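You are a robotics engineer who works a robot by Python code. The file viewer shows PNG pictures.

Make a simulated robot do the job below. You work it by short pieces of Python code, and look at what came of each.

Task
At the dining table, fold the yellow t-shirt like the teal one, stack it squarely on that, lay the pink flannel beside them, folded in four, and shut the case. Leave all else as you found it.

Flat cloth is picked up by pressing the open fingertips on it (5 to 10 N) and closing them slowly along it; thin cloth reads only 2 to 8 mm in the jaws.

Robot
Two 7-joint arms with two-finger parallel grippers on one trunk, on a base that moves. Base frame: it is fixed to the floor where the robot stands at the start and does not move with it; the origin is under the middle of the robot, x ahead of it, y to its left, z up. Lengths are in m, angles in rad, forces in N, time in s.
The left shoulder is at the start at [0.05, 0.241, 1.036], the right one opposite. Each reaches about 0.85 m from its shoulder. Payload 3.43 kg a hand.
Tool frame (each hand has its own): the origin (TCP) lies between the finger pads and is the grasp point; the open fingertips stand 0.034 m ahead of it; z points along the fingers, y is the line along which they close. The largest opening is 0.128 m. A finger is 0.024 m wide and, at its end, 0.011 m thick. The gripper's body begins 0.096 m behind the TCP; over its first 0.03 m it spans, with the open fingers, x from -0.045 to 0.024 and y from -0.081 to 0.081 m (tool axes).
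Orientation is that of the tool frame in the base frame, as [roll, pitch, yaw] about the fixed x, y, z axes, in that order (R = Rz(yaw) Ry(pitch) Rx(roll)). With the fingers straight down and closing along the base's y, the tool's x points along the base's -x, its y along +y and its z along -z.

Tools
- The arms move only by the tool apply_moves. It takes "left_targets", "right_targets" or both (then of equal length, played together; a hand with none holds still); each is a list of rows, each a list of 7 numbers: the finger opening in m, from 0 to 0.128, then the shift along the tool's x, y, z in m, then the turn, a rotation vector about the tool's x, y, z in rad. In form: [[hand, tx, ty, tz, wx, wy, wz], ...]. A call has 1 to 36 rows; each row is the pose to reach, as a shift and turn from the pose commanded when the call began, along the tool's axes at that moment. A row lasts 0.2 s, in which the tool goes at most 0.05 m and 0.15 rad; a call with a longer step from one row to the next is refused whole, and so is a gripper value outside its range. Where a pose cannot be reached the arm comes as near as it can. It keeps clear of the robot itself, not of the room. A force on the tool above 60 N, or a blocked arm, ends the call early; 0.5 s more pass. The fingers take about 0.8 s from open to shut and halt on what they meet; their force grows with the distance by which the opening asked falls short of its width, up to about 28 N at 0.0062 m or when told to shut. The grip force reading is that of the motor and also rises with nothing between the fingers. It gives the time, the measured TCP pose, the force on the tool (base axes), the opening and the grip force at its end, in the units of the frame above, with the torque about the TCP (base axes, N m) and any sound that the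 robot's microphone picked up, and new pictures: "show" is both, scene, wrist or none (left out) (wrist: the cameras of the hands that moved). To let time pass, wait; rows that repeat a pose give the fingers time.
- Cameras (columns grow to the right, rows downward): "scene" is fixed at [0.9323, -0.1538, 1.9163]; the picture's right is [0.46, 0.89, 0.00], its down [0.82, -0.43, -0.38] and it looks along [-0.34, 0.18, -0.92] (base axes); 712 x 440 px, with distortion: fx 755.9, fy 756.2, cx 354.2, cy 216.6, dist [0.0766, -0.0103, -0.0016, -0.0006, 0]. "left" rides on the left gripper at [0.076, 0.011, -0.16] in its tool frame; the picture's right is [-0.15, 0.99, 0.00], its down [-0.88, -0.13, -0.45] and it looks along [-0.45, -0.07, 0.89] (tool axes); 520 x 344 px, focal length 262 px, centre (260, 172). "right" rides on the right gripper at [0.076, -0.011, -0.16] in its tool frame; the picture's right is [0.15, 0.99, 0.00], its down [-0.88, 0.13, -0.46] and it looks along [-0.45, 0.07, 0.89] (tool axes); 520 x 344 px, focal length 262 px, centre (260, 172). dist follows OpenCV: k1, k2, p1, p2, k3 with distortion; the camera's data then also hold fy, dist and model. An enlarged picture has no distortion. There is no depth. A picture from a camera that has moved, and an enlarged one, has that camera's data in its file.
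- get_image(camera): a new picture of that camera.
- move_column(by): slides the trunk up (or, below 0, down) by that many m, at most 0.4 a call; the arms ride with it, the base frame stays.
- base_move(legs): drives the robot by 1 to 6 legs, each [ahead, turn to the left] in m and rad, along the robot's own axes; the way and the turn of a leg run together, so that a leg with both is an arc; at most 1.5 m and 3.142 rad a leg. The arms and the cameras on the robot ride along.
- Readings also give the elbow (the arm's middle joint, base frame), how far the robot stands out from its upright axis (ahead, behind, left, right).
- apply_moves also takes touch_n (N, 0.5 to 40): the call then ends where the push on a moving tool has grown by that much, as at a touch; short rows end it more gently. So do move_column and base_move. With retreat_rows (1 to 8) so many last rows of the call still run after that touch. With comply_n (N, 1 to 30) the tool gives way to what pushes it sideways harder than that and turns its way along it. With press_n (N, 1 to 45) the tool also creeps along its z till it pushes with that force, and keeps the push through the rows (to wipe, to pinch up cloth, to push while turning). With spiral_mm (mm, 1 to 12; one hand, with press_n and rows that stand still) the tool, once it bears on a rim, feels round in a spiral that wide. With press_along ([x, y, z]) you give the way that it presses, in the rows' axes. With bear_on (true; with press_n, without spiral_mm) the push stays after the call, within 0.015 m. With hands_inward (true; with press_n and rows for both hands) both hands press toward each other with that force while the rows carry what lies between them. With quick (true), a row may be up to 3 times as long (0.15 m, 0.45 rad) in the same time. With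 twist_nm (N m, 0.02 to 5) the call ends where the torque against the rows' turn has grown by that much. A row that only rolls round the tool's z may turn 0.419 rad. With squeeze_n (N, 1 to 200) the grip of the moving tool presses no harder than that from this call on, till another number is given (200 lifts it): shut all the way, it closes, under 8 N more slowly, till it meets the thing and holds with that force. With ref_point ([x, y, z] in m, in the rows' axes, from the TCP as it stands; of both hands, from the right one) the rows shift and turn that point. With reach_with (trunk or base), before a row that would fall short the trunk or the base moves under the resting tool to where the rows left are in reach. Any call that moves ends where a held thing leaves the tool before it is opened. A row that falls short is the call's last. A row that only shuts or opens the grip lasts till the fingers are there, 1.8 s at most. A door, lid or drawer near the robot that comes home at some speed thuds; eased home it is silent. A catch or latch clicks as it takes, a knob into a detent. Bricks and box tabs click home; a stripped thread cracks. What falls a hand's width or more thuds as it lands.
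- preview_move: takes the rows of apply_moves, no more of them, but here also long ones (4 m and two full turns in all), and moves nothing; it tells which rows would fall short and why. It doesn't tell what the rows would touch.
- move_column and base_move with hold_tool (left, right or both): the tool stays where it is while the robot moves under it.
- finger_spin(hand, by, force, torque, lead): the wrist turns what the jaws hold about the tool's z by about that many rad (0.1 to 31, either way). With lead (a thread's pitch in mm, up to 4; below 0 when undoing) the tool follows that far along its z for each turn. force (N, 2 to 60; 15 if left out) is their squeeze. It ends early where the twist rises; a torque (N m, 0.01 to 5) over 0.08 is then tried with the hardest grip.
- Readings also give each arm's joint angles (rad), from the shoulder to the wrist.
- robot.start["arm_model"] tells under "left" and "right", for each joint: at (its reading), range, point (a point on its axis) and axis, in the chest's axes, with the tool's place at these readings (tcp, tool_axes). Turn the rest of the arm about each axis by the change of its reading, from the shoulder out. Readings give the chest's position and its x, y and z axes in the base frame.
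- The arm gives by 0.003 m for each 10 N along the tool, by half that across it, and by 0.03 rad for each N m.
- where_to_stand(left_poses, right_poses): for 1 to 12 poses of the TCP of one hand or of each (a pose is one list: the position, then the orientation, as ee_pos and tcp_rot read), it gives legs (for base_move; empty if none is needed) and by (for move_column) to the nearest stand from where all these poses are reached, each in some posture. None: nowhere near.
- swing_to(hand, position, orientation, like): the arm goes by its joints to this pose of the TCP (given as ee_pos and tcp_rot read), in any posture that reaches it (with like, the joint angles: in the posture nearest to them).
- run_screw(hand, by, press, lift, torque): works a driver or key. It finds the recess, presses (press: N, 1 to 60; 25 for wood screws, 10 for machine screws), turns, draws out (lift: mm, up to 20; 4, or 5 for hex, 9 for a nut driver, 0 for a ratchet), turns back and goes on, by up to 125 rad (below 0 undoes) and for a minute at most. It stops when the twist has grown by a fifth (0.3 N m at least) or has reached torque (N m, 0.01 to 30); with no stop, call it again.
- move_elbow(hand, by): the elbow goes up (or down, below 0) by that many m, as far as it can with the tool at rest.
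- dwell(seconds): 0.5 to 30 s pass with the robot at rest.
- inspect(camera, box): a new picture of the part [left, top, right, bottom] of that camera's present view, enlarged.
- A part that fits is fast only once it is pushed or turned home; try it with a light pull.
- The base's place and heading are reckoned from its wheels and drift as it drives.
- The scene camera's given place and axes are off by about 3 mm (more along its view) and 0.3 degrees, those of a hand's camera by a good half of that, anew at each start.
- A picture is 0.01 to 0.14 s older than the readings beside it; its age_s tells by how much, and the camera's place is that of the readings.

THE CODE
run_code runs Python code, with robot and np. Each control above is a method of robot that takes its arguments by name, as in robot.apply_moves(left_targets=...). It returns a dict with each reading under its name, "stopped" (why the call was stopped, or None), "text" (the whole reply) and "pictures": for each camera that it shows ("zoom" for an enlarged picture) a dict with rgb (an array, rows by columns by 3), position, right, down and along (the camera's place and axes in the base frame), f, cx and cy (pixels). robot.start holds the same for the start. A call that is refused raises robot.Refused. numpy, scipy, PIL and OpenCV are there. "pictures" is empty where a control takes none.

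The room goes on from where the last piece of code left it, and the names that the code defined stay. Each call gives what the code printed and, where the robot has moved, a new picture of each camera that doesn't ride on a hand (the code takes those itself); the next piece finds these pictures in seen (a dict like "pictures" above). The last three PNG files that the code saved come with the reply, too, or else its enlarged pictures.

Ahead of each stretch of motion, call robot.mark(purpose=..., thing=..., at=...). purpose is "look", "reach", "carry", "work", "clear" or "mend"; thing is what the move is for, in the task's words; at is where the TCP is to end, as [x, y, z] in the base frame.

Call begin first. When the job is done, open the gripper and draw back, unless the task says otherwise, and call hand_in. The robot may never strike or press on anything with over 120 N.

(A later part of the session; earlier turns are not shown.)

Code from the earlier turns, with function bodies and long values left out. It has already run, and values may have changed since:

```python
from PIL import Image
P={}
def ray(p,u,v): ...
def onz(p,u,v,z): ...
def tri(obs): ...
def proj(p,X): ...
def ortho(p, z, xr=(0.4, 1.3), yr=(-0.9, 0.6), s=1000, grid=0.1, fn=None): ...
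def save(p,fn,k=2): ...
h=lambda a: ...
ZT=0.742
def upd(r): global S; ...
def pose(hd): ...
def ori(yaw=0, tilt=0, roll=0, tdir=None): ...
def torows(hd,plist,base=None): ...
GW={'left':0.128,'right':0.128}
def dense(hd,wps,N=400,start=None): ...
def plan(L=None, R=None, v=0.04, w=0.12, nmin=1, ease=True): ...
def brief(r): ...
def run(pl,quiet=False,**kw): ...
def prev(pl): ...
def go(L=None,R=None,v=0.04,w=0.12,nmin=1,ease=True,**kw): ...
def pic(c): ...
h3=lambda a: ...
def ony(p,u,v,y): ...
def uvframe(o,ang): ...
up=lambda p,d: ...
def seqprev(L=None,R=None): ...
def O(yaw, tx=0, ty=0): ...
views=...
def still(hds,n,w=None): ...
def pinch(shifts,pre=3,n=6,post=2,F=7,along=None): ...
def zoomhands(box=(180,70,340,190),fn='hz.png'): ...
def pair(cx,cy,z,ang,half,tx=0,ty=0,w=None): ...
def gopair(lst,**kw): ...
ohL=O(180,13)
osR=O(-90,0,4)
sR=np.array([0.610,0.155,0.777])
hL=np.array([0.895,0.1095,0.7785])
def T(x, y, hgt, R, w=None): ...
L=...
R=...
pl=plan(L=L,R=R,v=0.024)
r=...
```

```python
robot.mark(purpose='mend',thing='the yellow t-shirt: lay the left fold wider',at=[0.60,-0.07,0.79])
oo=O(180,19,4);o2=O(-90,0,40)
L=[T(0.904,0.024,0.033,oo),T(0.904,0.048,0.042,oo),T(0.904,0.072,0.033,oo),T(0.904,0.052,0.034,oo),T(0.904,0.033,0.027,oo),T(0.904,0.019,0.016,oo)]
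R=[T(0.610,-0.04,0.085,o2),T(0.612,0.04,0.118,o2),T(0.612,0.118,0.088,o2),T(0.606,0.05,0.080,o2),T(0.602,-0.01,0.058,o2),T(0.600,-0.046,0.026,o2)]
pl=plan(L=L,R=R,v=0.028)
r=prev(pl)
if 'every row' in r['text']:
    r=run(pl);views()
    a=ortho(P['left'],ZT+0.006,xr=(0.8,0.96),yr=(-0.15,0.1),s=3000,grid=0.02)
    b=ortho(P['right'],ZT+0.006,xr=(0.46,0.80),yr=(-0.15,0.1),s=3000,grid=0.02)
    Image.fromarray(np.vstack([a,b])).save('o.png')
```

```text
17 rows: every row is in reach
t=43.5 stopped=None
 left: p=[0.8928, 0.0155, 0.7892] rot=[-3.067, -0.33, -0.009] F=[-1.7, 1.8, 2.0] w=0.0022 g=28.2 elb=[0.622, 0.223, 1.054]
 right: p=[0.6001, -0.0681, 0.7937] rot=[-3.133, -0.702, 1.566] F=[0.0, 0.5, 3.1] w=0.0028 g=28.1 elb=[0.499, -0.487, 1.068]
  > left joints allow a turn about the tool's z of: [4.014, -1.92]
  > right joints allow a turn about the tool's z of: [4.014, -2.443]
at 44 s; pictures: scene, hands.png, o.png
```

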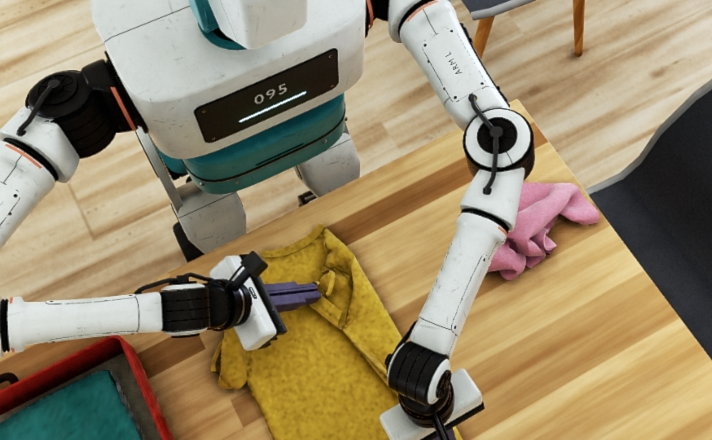

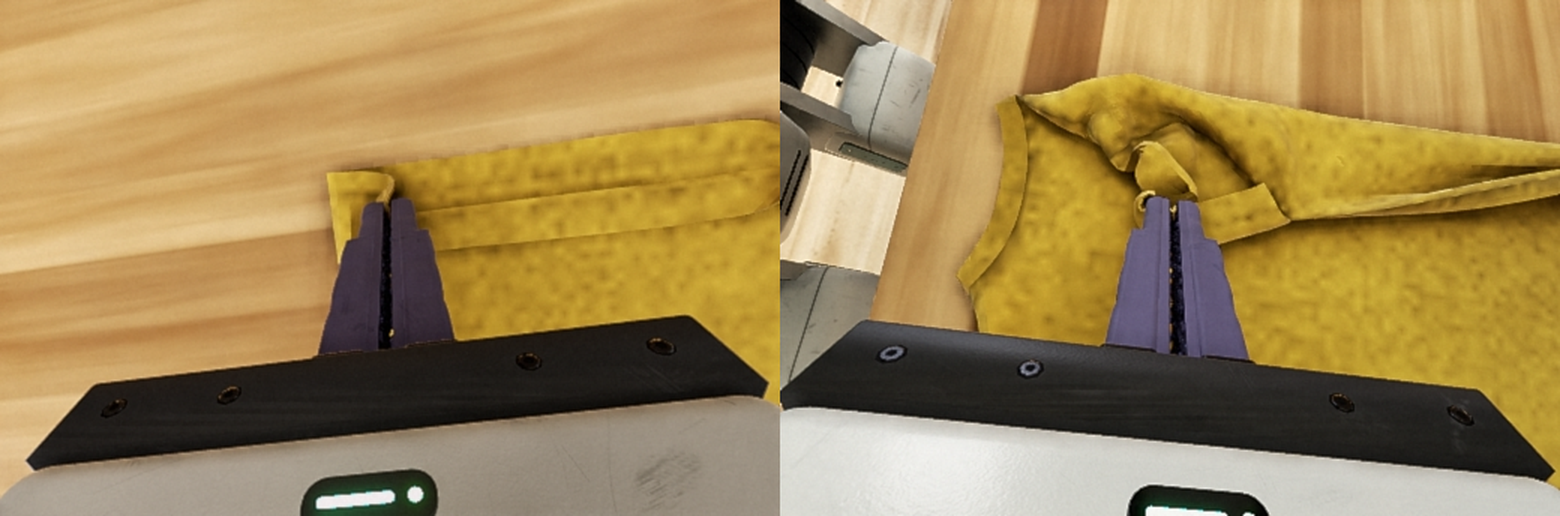

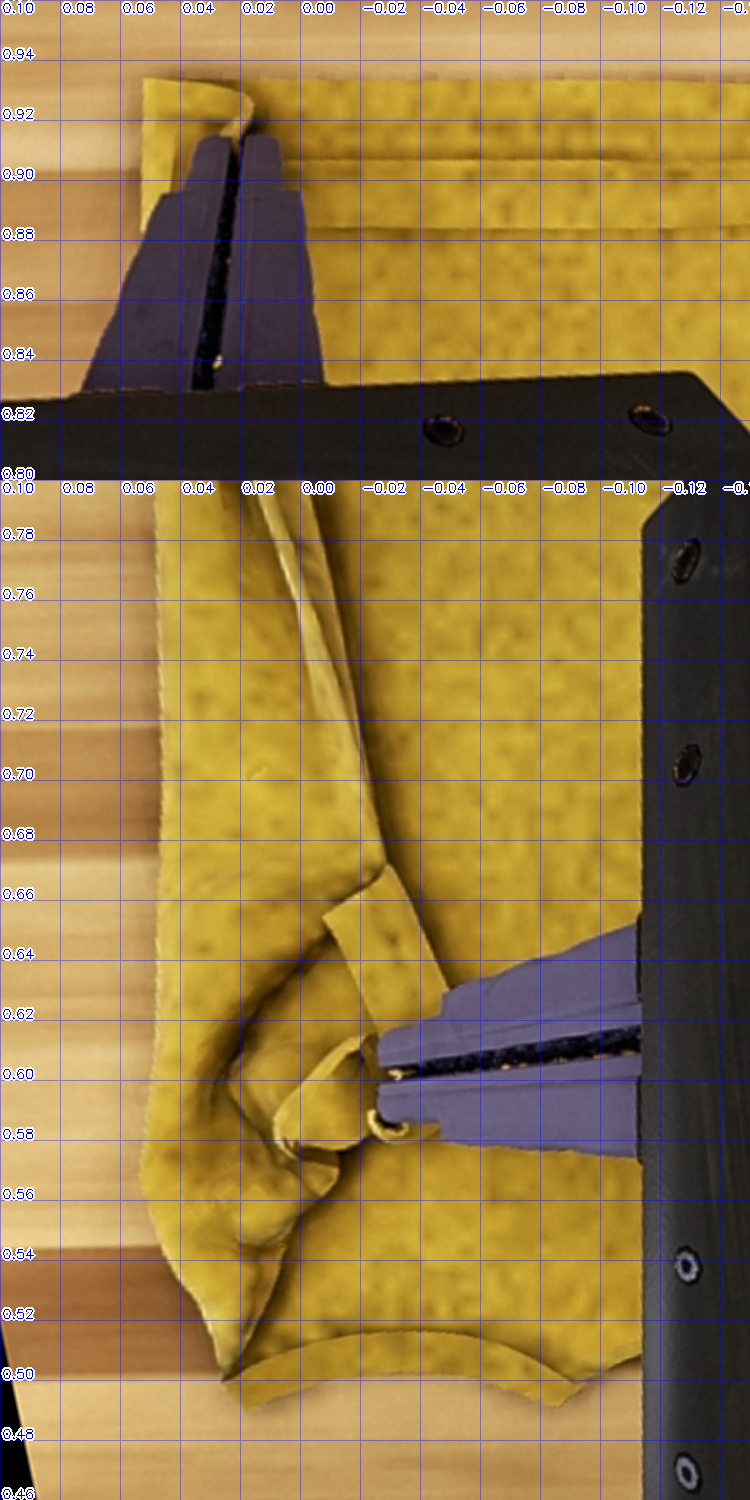

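```python
robot.mark(purpose='clear',thing='the yellow t-shirt',at=[0.89,-0.025,0.85])
r=go(L=[T(0.904,0.018,0.016,oo)],R=[T(0.612,-0.054,0.024,o2)],v=0.01,quiet=True)
r=go(L=[T(0.904,0.012,0.016,oo,0.03)],R=[T(0.612,-0.054,0.024,o2,0.03)],nmin=4,quiet=True)
r=go(L=[T(0.904,-0.028,0.015,O(180,21,2)),T(0.89,-0.03,0.08,O(170,21,0))],R=[T(0.612,-0.075,0.06,o2),T(0.64,-0.21,0.11,O(-100,0,12))],v=0.03)
views()
zs=robot.inspect(camera='scene',box=[190,200,490,440])['pictures']['zoom']
ortho(zs,ZT+0.006,xr=(0.44,0.95),yr=(-0.3,0.24),s=2000,grid=0.05,fn='o.png')
```

```text
t=47.3 stopped=None
 left: p=[0.8772, -0.0292, 0.8536] rot=[-3.082, -0.367, -0.181] F=[-0.6, -1.5, -0.6] w=0.0298 g=0.1 elb=[0.618, 0.217, 1.085]
 right: p=[0.6406, -0.2172, 0.8851] rot=[-3.105, -0.213, 1.398] F=[-1.9, 1.3, 0.5] w=0.0298 g=0.1 elb=[0.454, -0.503, 1.123]
  > left joints allow a turn about the tool's z of: [3.84, -2.094]
  > right joints allow a turn about the tool's z of: [3.665, -2.618]
at 47 s; pictures: scene, hands.png, o.png
```

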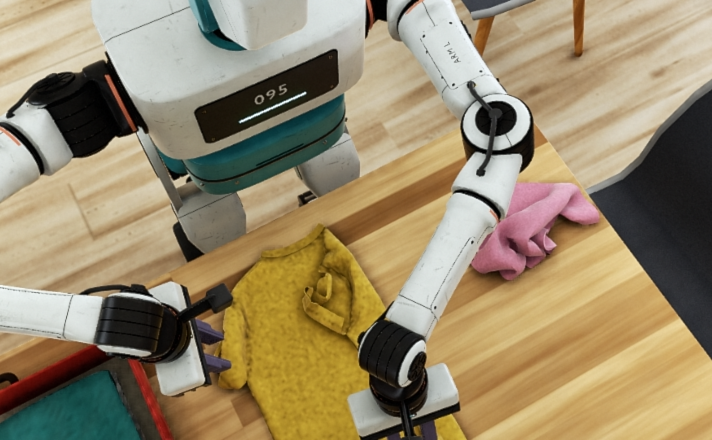

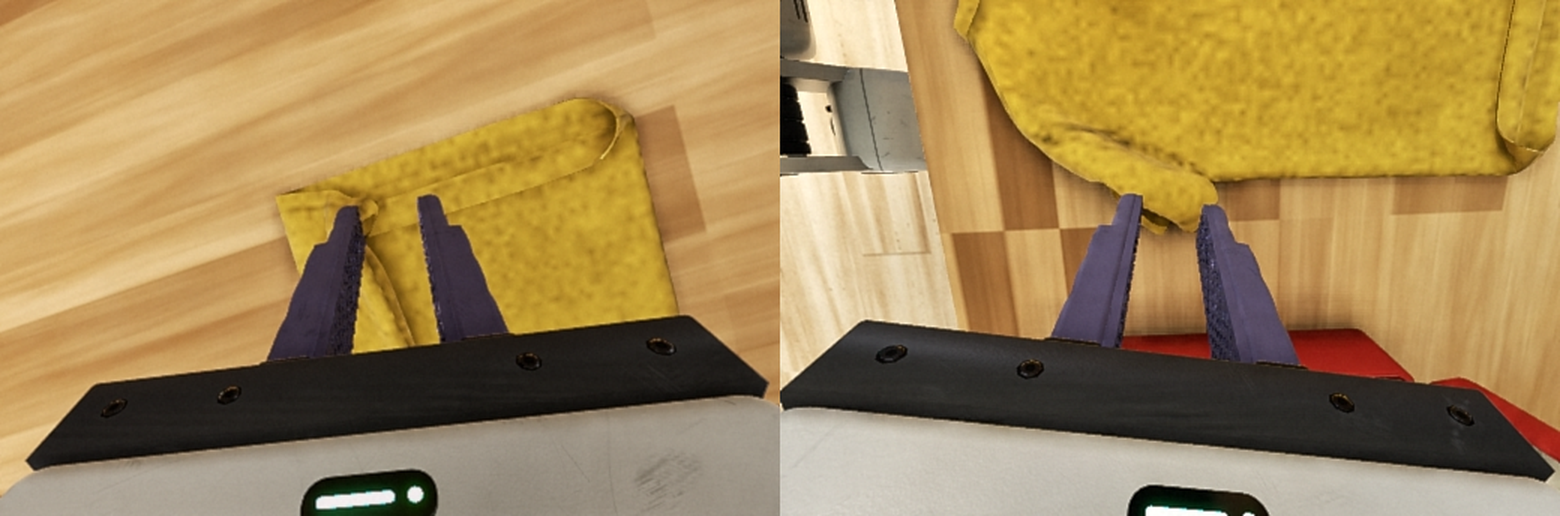

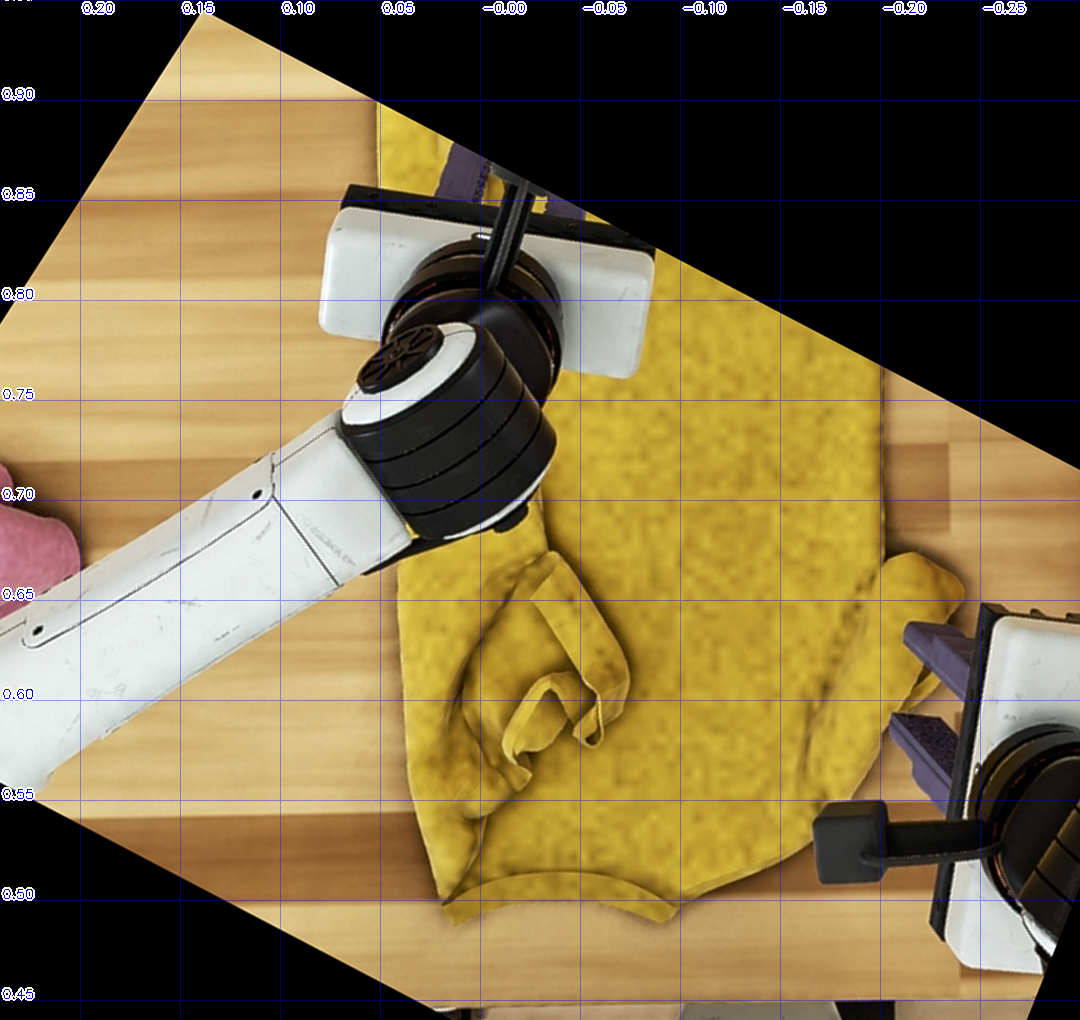

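```python
za=robot.inspect(camera='right',box=[150,70,320,180])['pictures']['zoom']
ortho(za,ZT+0.008,xr=(0.5,0.72),yr=(-0.28,-0.13),s=4500,grid=0.02,fn='o.png')
zb=robot.inspect(camera='scene',box=[285,220,400,350])['pictures']['zoom'];save(zb,'z0.png',2)
ortho(P['left'],ZT+0.005,xr=(0.76,0.96),yr=(-0.23,0.1),s=3500,grid=0.02,fn='o2.png')
```

```text
at 47 s; pictures: o.png, z0.png, o2.png
```

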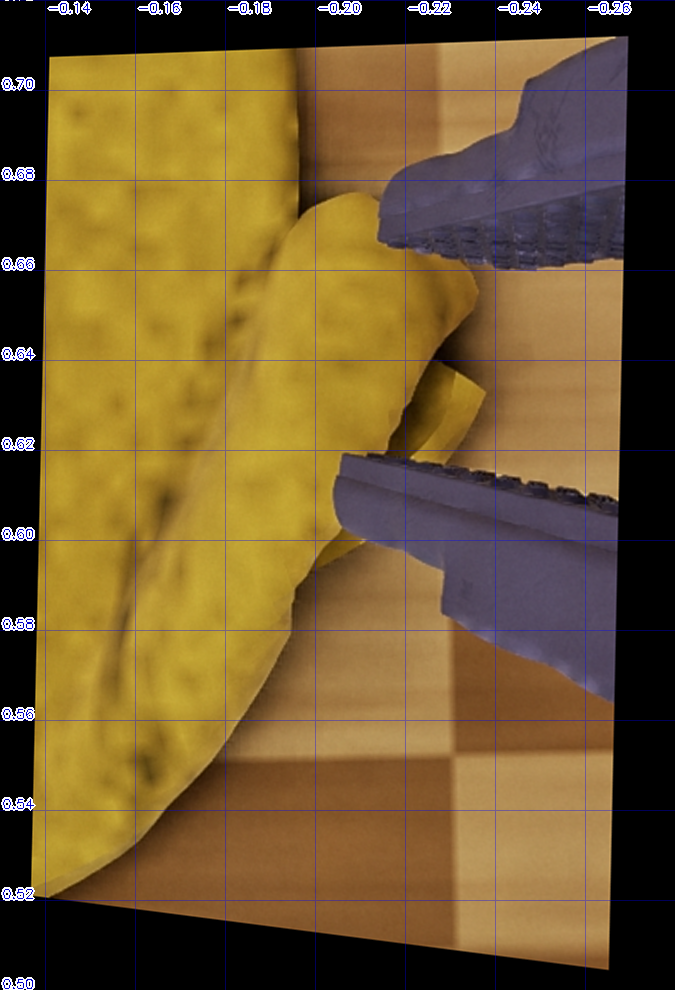

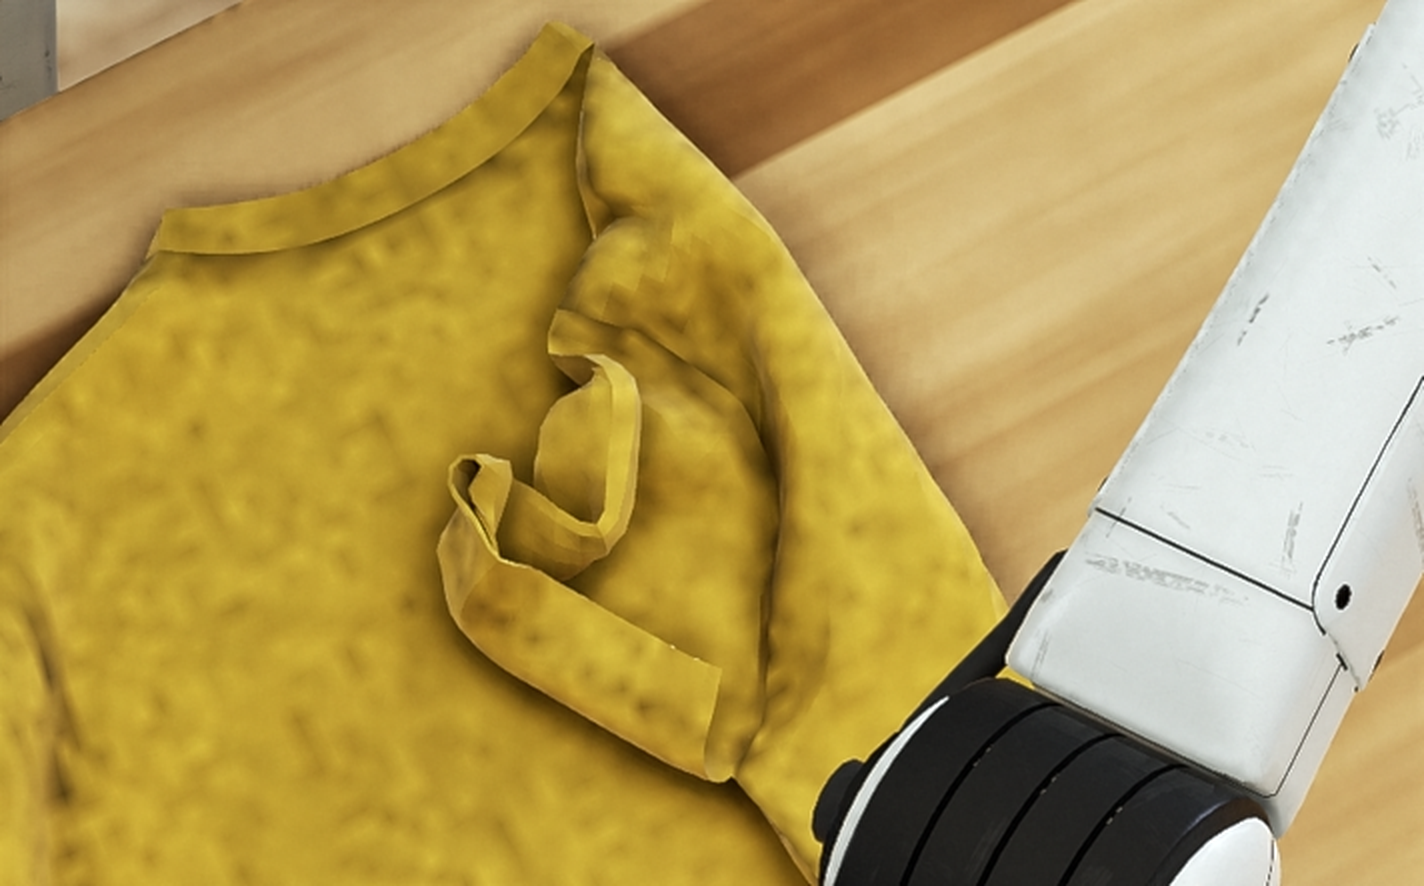

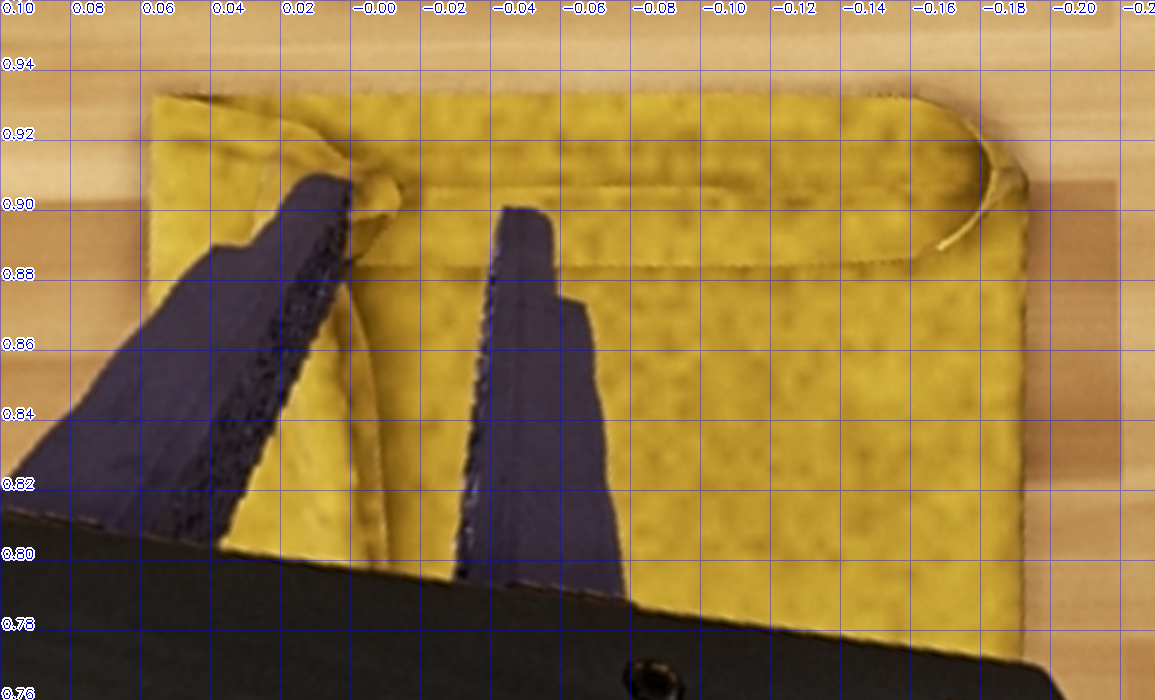

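```python
OFF=np.array([0.002,0.005,0])
for uv in [(470,470),(497,558),(600,530),(620,380),(560,345)]: print(onz(zb,h(uv[0]),h(uv[1]),ZT+0.015)+OFF)
oo=O(-90,0,0)
robot.mark(purpose='mend',thing='the yellow t-shirt: draw the left sleeve flat',at=[0.59,-0.056,0.785])
pl=plan(R=[T(0.592,-0.058,0.055,oo,0.036)],v=0.04)
r=prev(pl)
if 'every row' in r['text']:
    r=run(pl)
    za=robot.inspect(camera='right',box=[170,40,350,190])['pictures']['zoom'];save(za,'z0.png',2)
    ortho(za,ZT+0.015,xr=(0.52,0.70),yr=(-0.1,0.06),s=4500,grid=0.02,fn='o.png')
```

```text
[ 0.5856 -0.051   0.757 ]
[ 0.6076 -0.0549  0.757 ]
[ 0.6127 -0.0306  0.757 ]
[ 0.5822 -0.0099  0.757 ]
[ 0.5679 -0.0185  0.757 ]
6 rows: every row is in reach
t=48.9 stopped=None
 left: p=[0.8773, -0.0296, 0.8538] rot=[-3.082, -0.367, -0.181] F=[-0.4, -0.3, -1.2] w=0.0298 g=0.0 elb=[0.618, 0.217, 1.086]
 right: p=[0.5927, -0.0582, 0.8301] rot=[3.142, 0.005, 1.567] F=[0.8, -0.8, 3.1] w=0.0338 g=0.0 elb=[0.573, -0.337, 1.174]
  > right joints allow a turn about the tool's z of: [3.665, -2.967]
at 49 s; pictures: scene, z0.png, o.png
```

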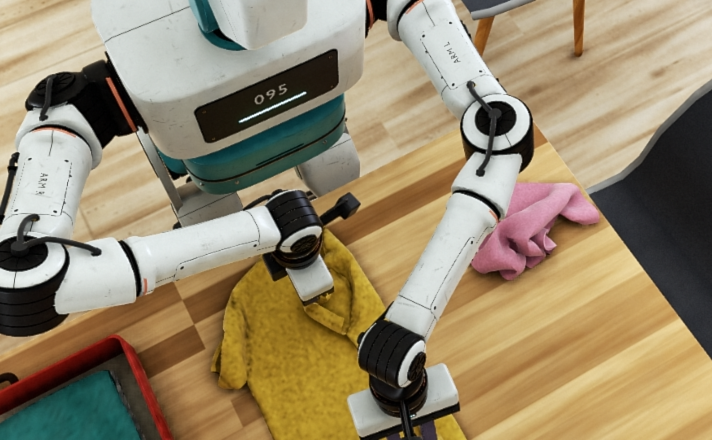

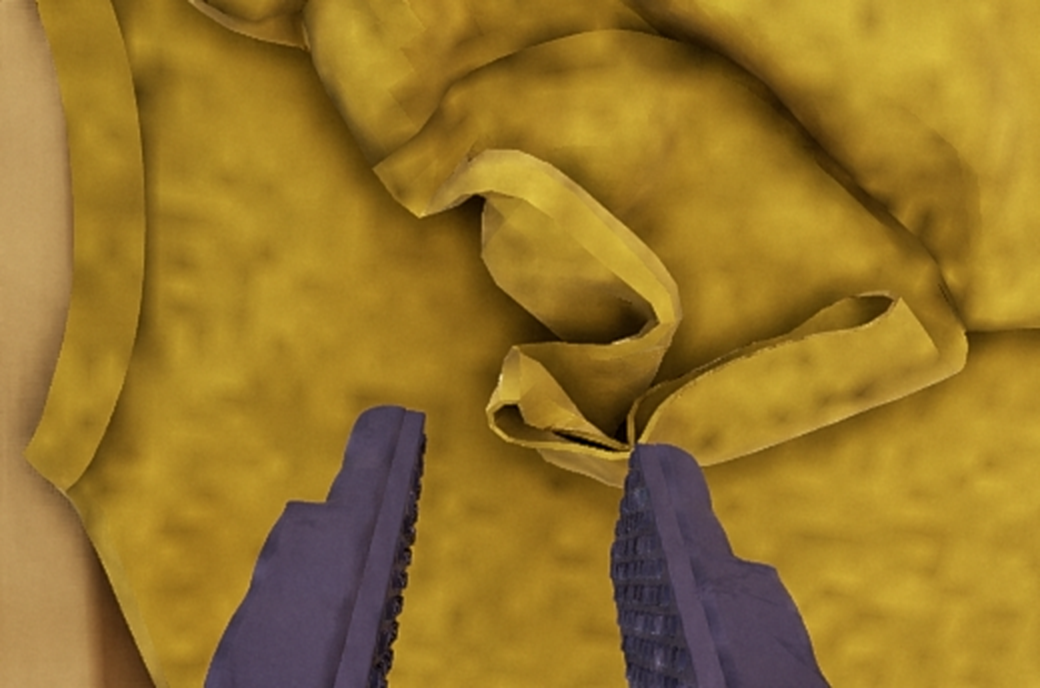

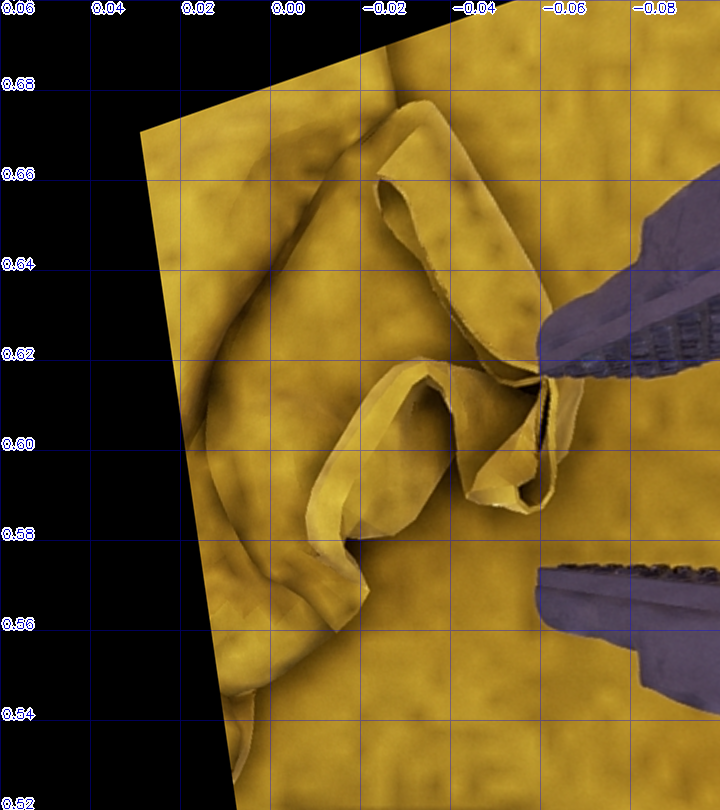

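```python
r=go(R=[T(0.598,-0.056,0.009,oo,0.034)],v=0.02,quiet=True)
r=upd(robot.apply_moves(right_targets=[[0.0,0,0,0,0,0,0]]*2));GW['right']=0;brief(r)
r=go(R=[T(0.598,-0.075,0.022,O(-90,0,12)),T(0.598,-0.106,0.020,O(-90,0,28))],v=0.015)
za=robot.inspect(camera='right',box=[130,0,400,190])['pictures']['zoom'];save(za,'z0.png',2)
zs=robot.inspect(camera='scene',box=[190,200,490,440])['pictures']['zoom']
ortho(zs,ZT+0.006,xr=(0.44,0.8),yr=(-0.27,0.1),s=2800,grid=0.05,fn='o.png')
```

```text
t=51.1 stopped=None
 left: p=[0.8773, -0.0295, 0.8538] rot=[-3.082, -0.367, -0.18] F=[-0.3, 0.0, -0.7] w=0.0298 g=0.0 elb=[0.618, 0.217, 1.086]
 right: p=[0.5976, -0.0554, 0.7852] rot=[3.14, -0.003, 1.578] F=[-1.5, -1.7, 2.6] w=0.004 g=27.6 elb=[0.586, -0.326, 1.154]
  > right joints allow a turn about the tool's z of: [3.491, -2.967]
t=52.8 stopped=None
 left: p=[0.8774, -0.0292, 0.8537] rot=[-3.082, -0.365, -0.18] F=[0.1, -0.4, 0.4] w=0.0298 g=0.2 elb=[0.618, 0.217, 1.086]
 right: p=[0.598, -0.1219, 0.7921] rot=[-3.14, -0.485, 1.56] F=[-0.7, 0.0, 1.0] w=0.004 g=27.4 elb=[0.482, -0.497, 1.085]
  > right joints allow a turn about the tool's z of: [3.665, -2.443]
at 53 s; pictures: scene, z0.png, o.png
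```

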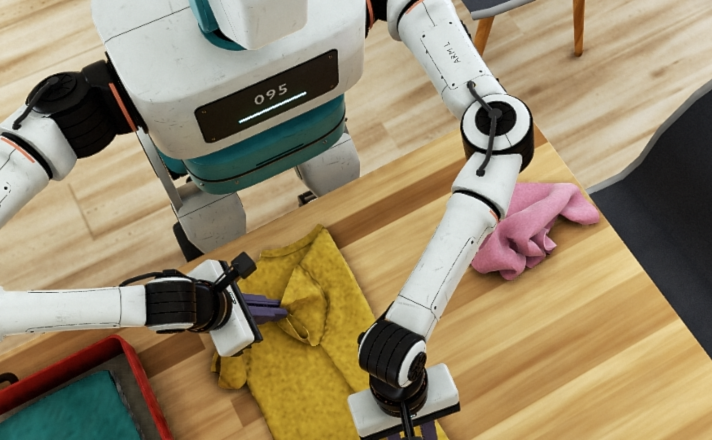

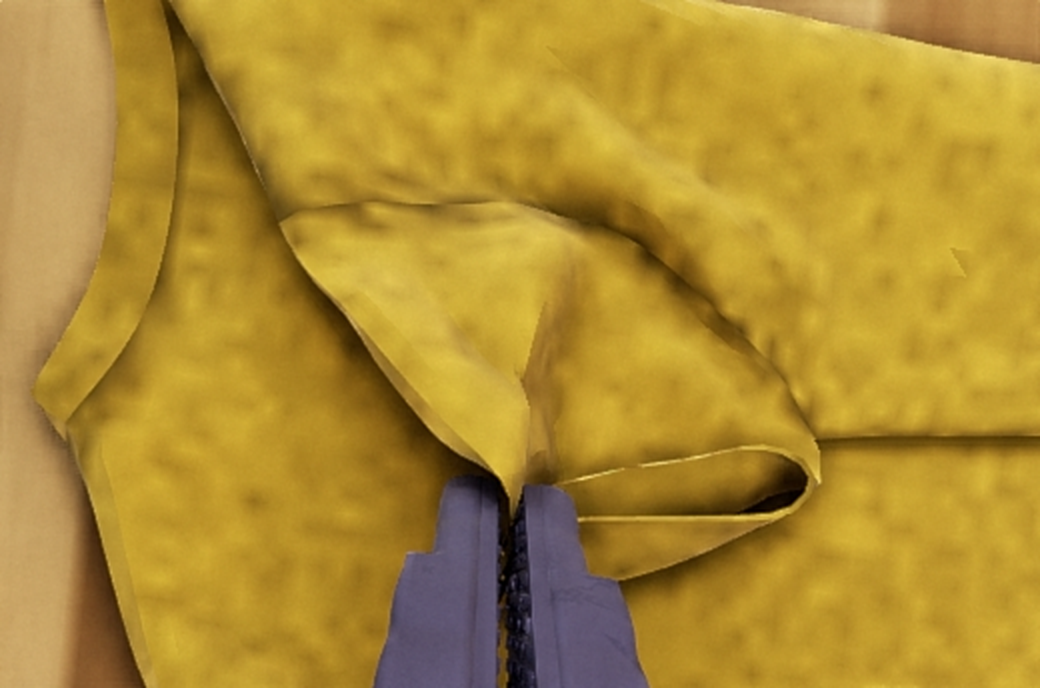

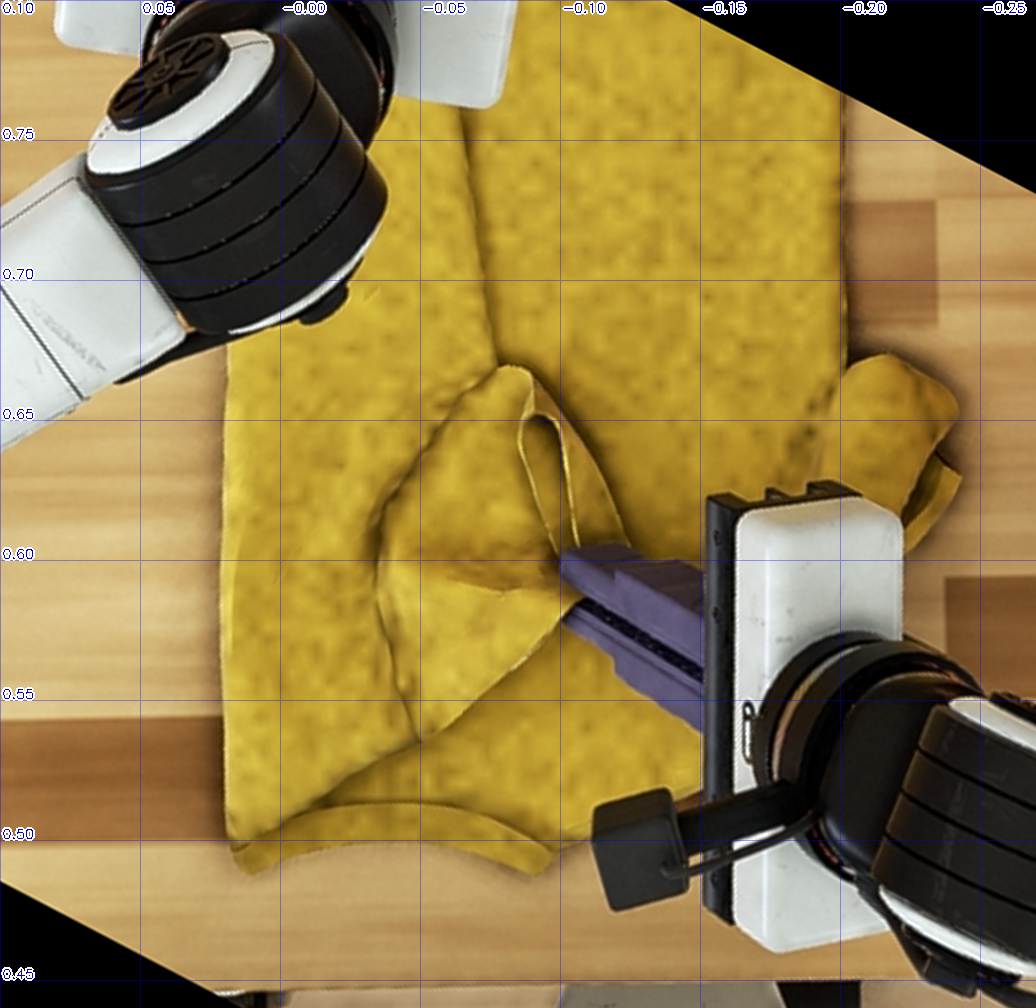

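```python
views()
a=ortho(P['left'],ZT+0.005,xr=(0.78,0.96),yr=(-0.22,0.1),s=3000,grid=0.02)
b=ortho(P['right'],ZT+0.005,xr=(0.46,0.80),yr=(-0.22,0.1),s=3000,grid=0.02)
Image.fromarray(np.vstack([a,b])).save('o.png')
```

```text
at 53 s; pictures: hands.png, o.png
```

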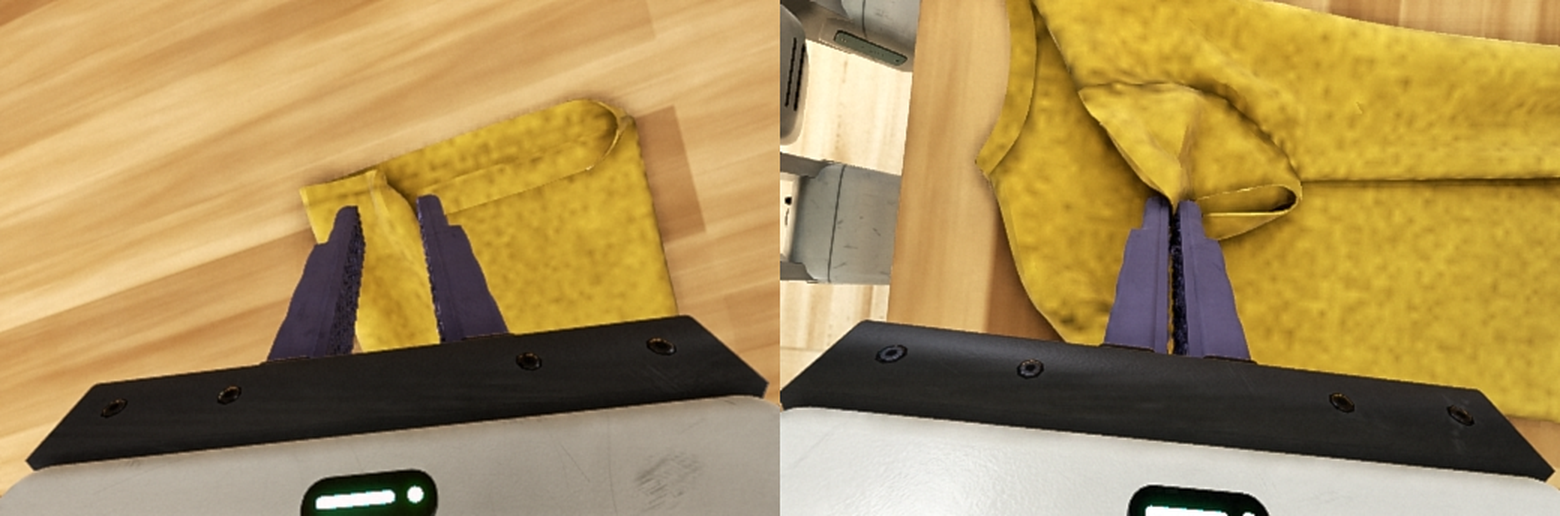

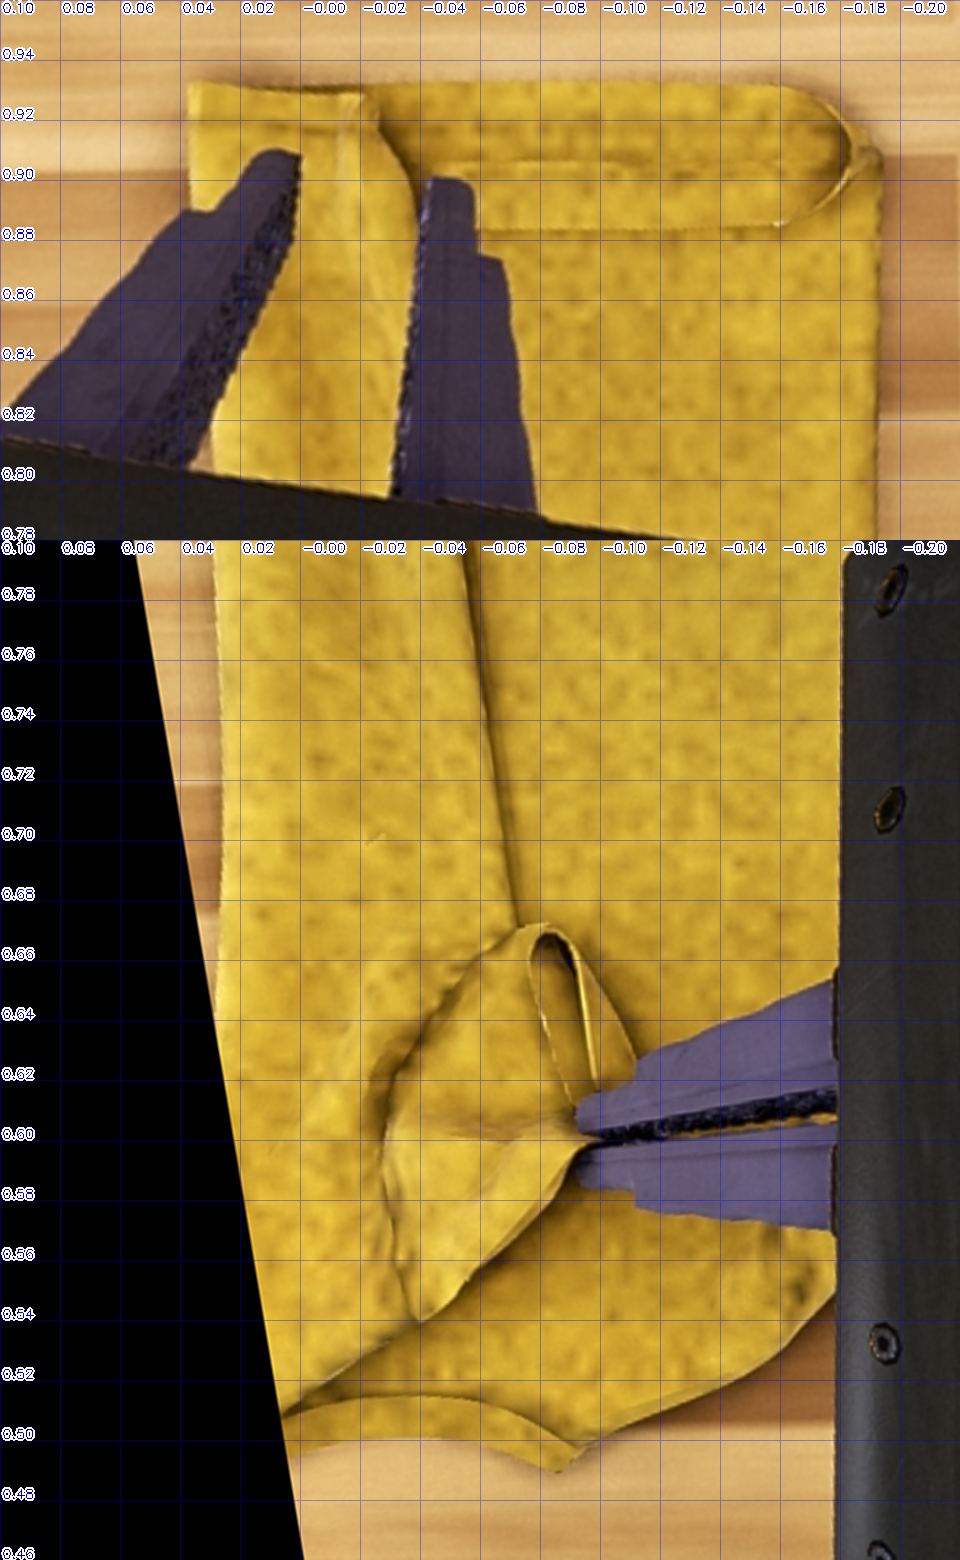

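```python
robot.mark(purpose='mend',thing='the yellow t-shirt: lay the left fold on its line',at=[0.598,-0.076,0.795])
o2=O(-90,0,28)
r=go(R=[T(0.598,-0.062,0.092,o2),T(0.598,0.012,0.124,o2),T(0.598,0.066,0.104,o2),T(0.598,0.0,0.082,o2),T(0.598,-0.056,0.026,o2)],v=0.025)
def two(xs=0.80,yr=(-0.22,0.1)):
    a=ortho(P['left'],ZT+0.005,xr=(0.78,0.96),yr=yr,s=3000,grid=0.02)
    b=ortho(P['right'],ZT+0.005,xr=(0.46,0.80),yr=yr,s=3000,grid=0.02)
    Image.fromarray(np.vstack([a,b])).save('o.png')
views();two()
```

```text
t=56.5 stopped=None
 left: p=[0.8773, -0.0294, 0.8537] rot=[-3.082, -0.366, -0.18] F=[0.1, -0.7, -0.4] w=0.0298 g=0.0 elb=[0.618, 0.217, 1.086]
 right: p=[0.5973, -0.0729, 0.7979] rot=[-3.138, -0.494, 1.578] F=[-1.0, 1.6, 2.0] w=0.0038 g=28.3 elb=[0.523, -0.457, 1.108]
  > right joints allow a turn about the tool's z of: [3.665, -2.618]
at 57 s; pictures: scene, hands.png, o.png
```

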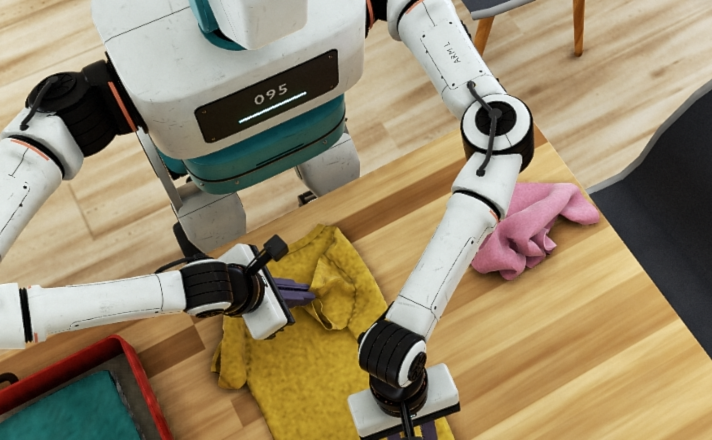

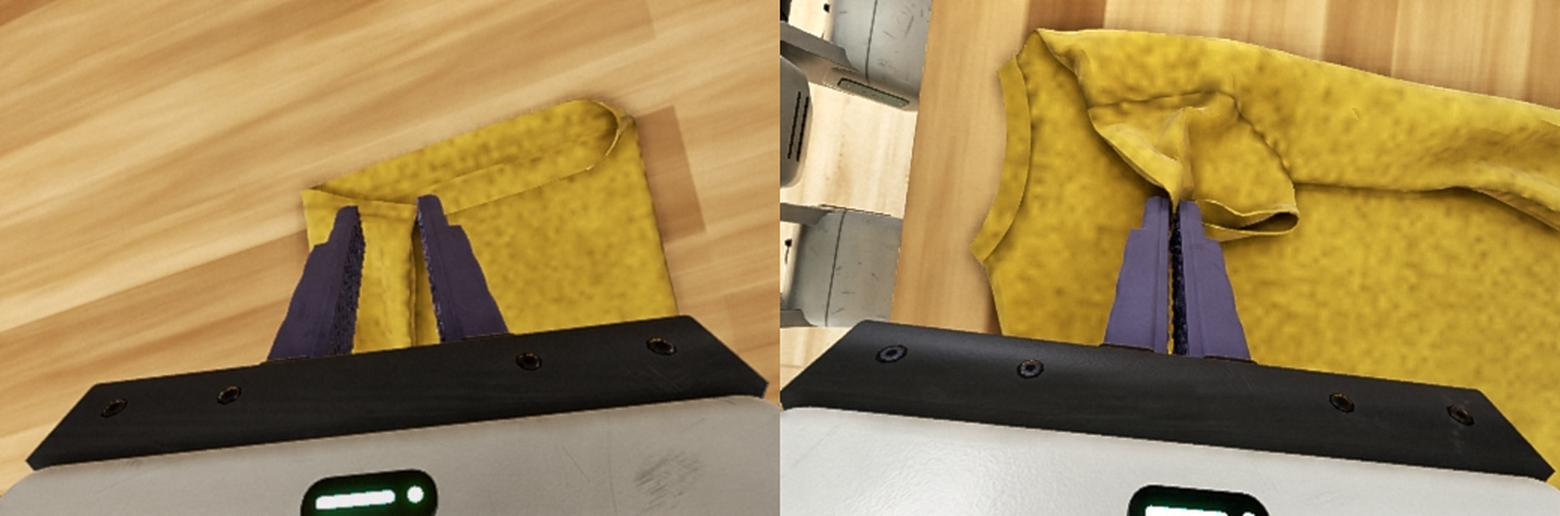

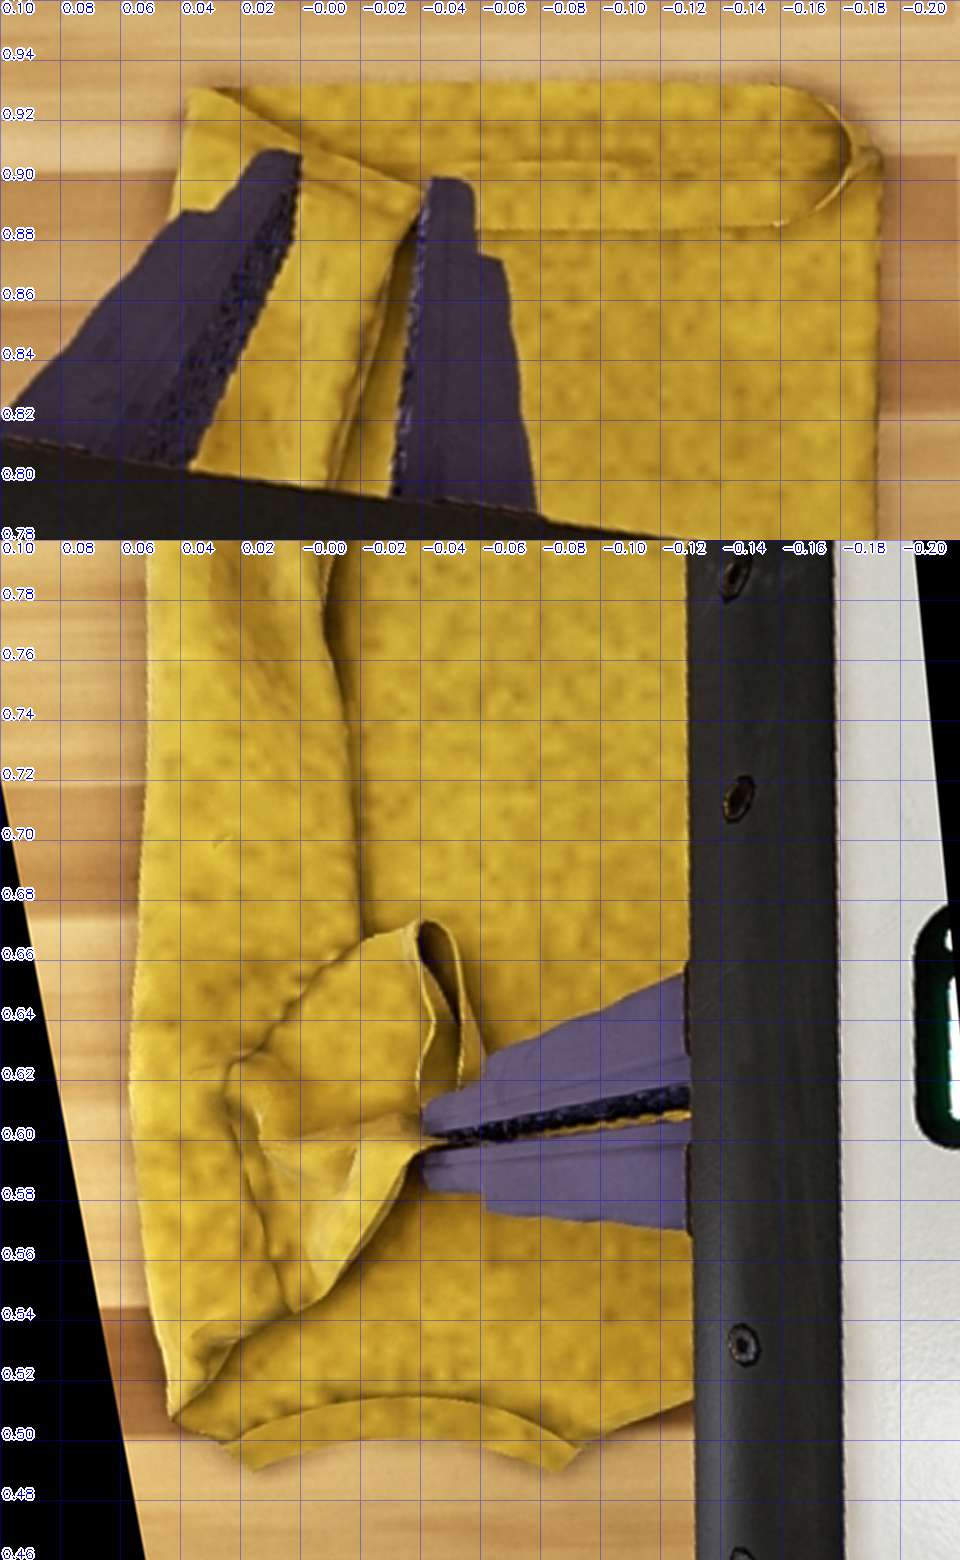

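```python
r=go(R=[T(0.599,-0.066,0.018,o2)],v=0.008,quiet=True)
robot.mark(purpose='clear',thing='the yellow t-shirt',at=[0.62,-0.11,0.87])
r=go(R=[T(0.599,-0.066,0.018,o2,0.03)],nmin=4,quiet=True)
r=go(R=[T(0.599,-0.08,0.05,o2),T(0.66,-0.085,0.10,O(-80,0,5))],v=0.035,quiet=True)
views();two()
robot.mark(purpose='reach',thing='the yellow t-shirt: right hem corner and sleeve',at=[0.615,-0.225,0.78])
r=upd(robot.base_move(legs=[[0.0,-0.33]]));brief(r);print(r['robot x, y, heading'],r['chest position'])
views()
```

```text
t=63.9 stopped=None
 left: p=[0.834, -0.2278, 0.8538] rot=[-3.082, -0.365, -0.52] F=[-0.6, -0.1, 0.3] w=0.0298 g=0.2 elb=[0.669, 0.09, 1.086]
 right: p=[0.609, -0.2124, 0.8759] rot=[3.126, -0.089, 1.412] F=[-1.3, -1.1, 0.5] w=0.03 g=0.0 elb=[0.41, -0.454, 1.178]
[0.2599, -0.0028, -0.33] [0.2614, -0.0003, 1.0357]
at 64 s; pictures: scene, o.png, hands.png
```

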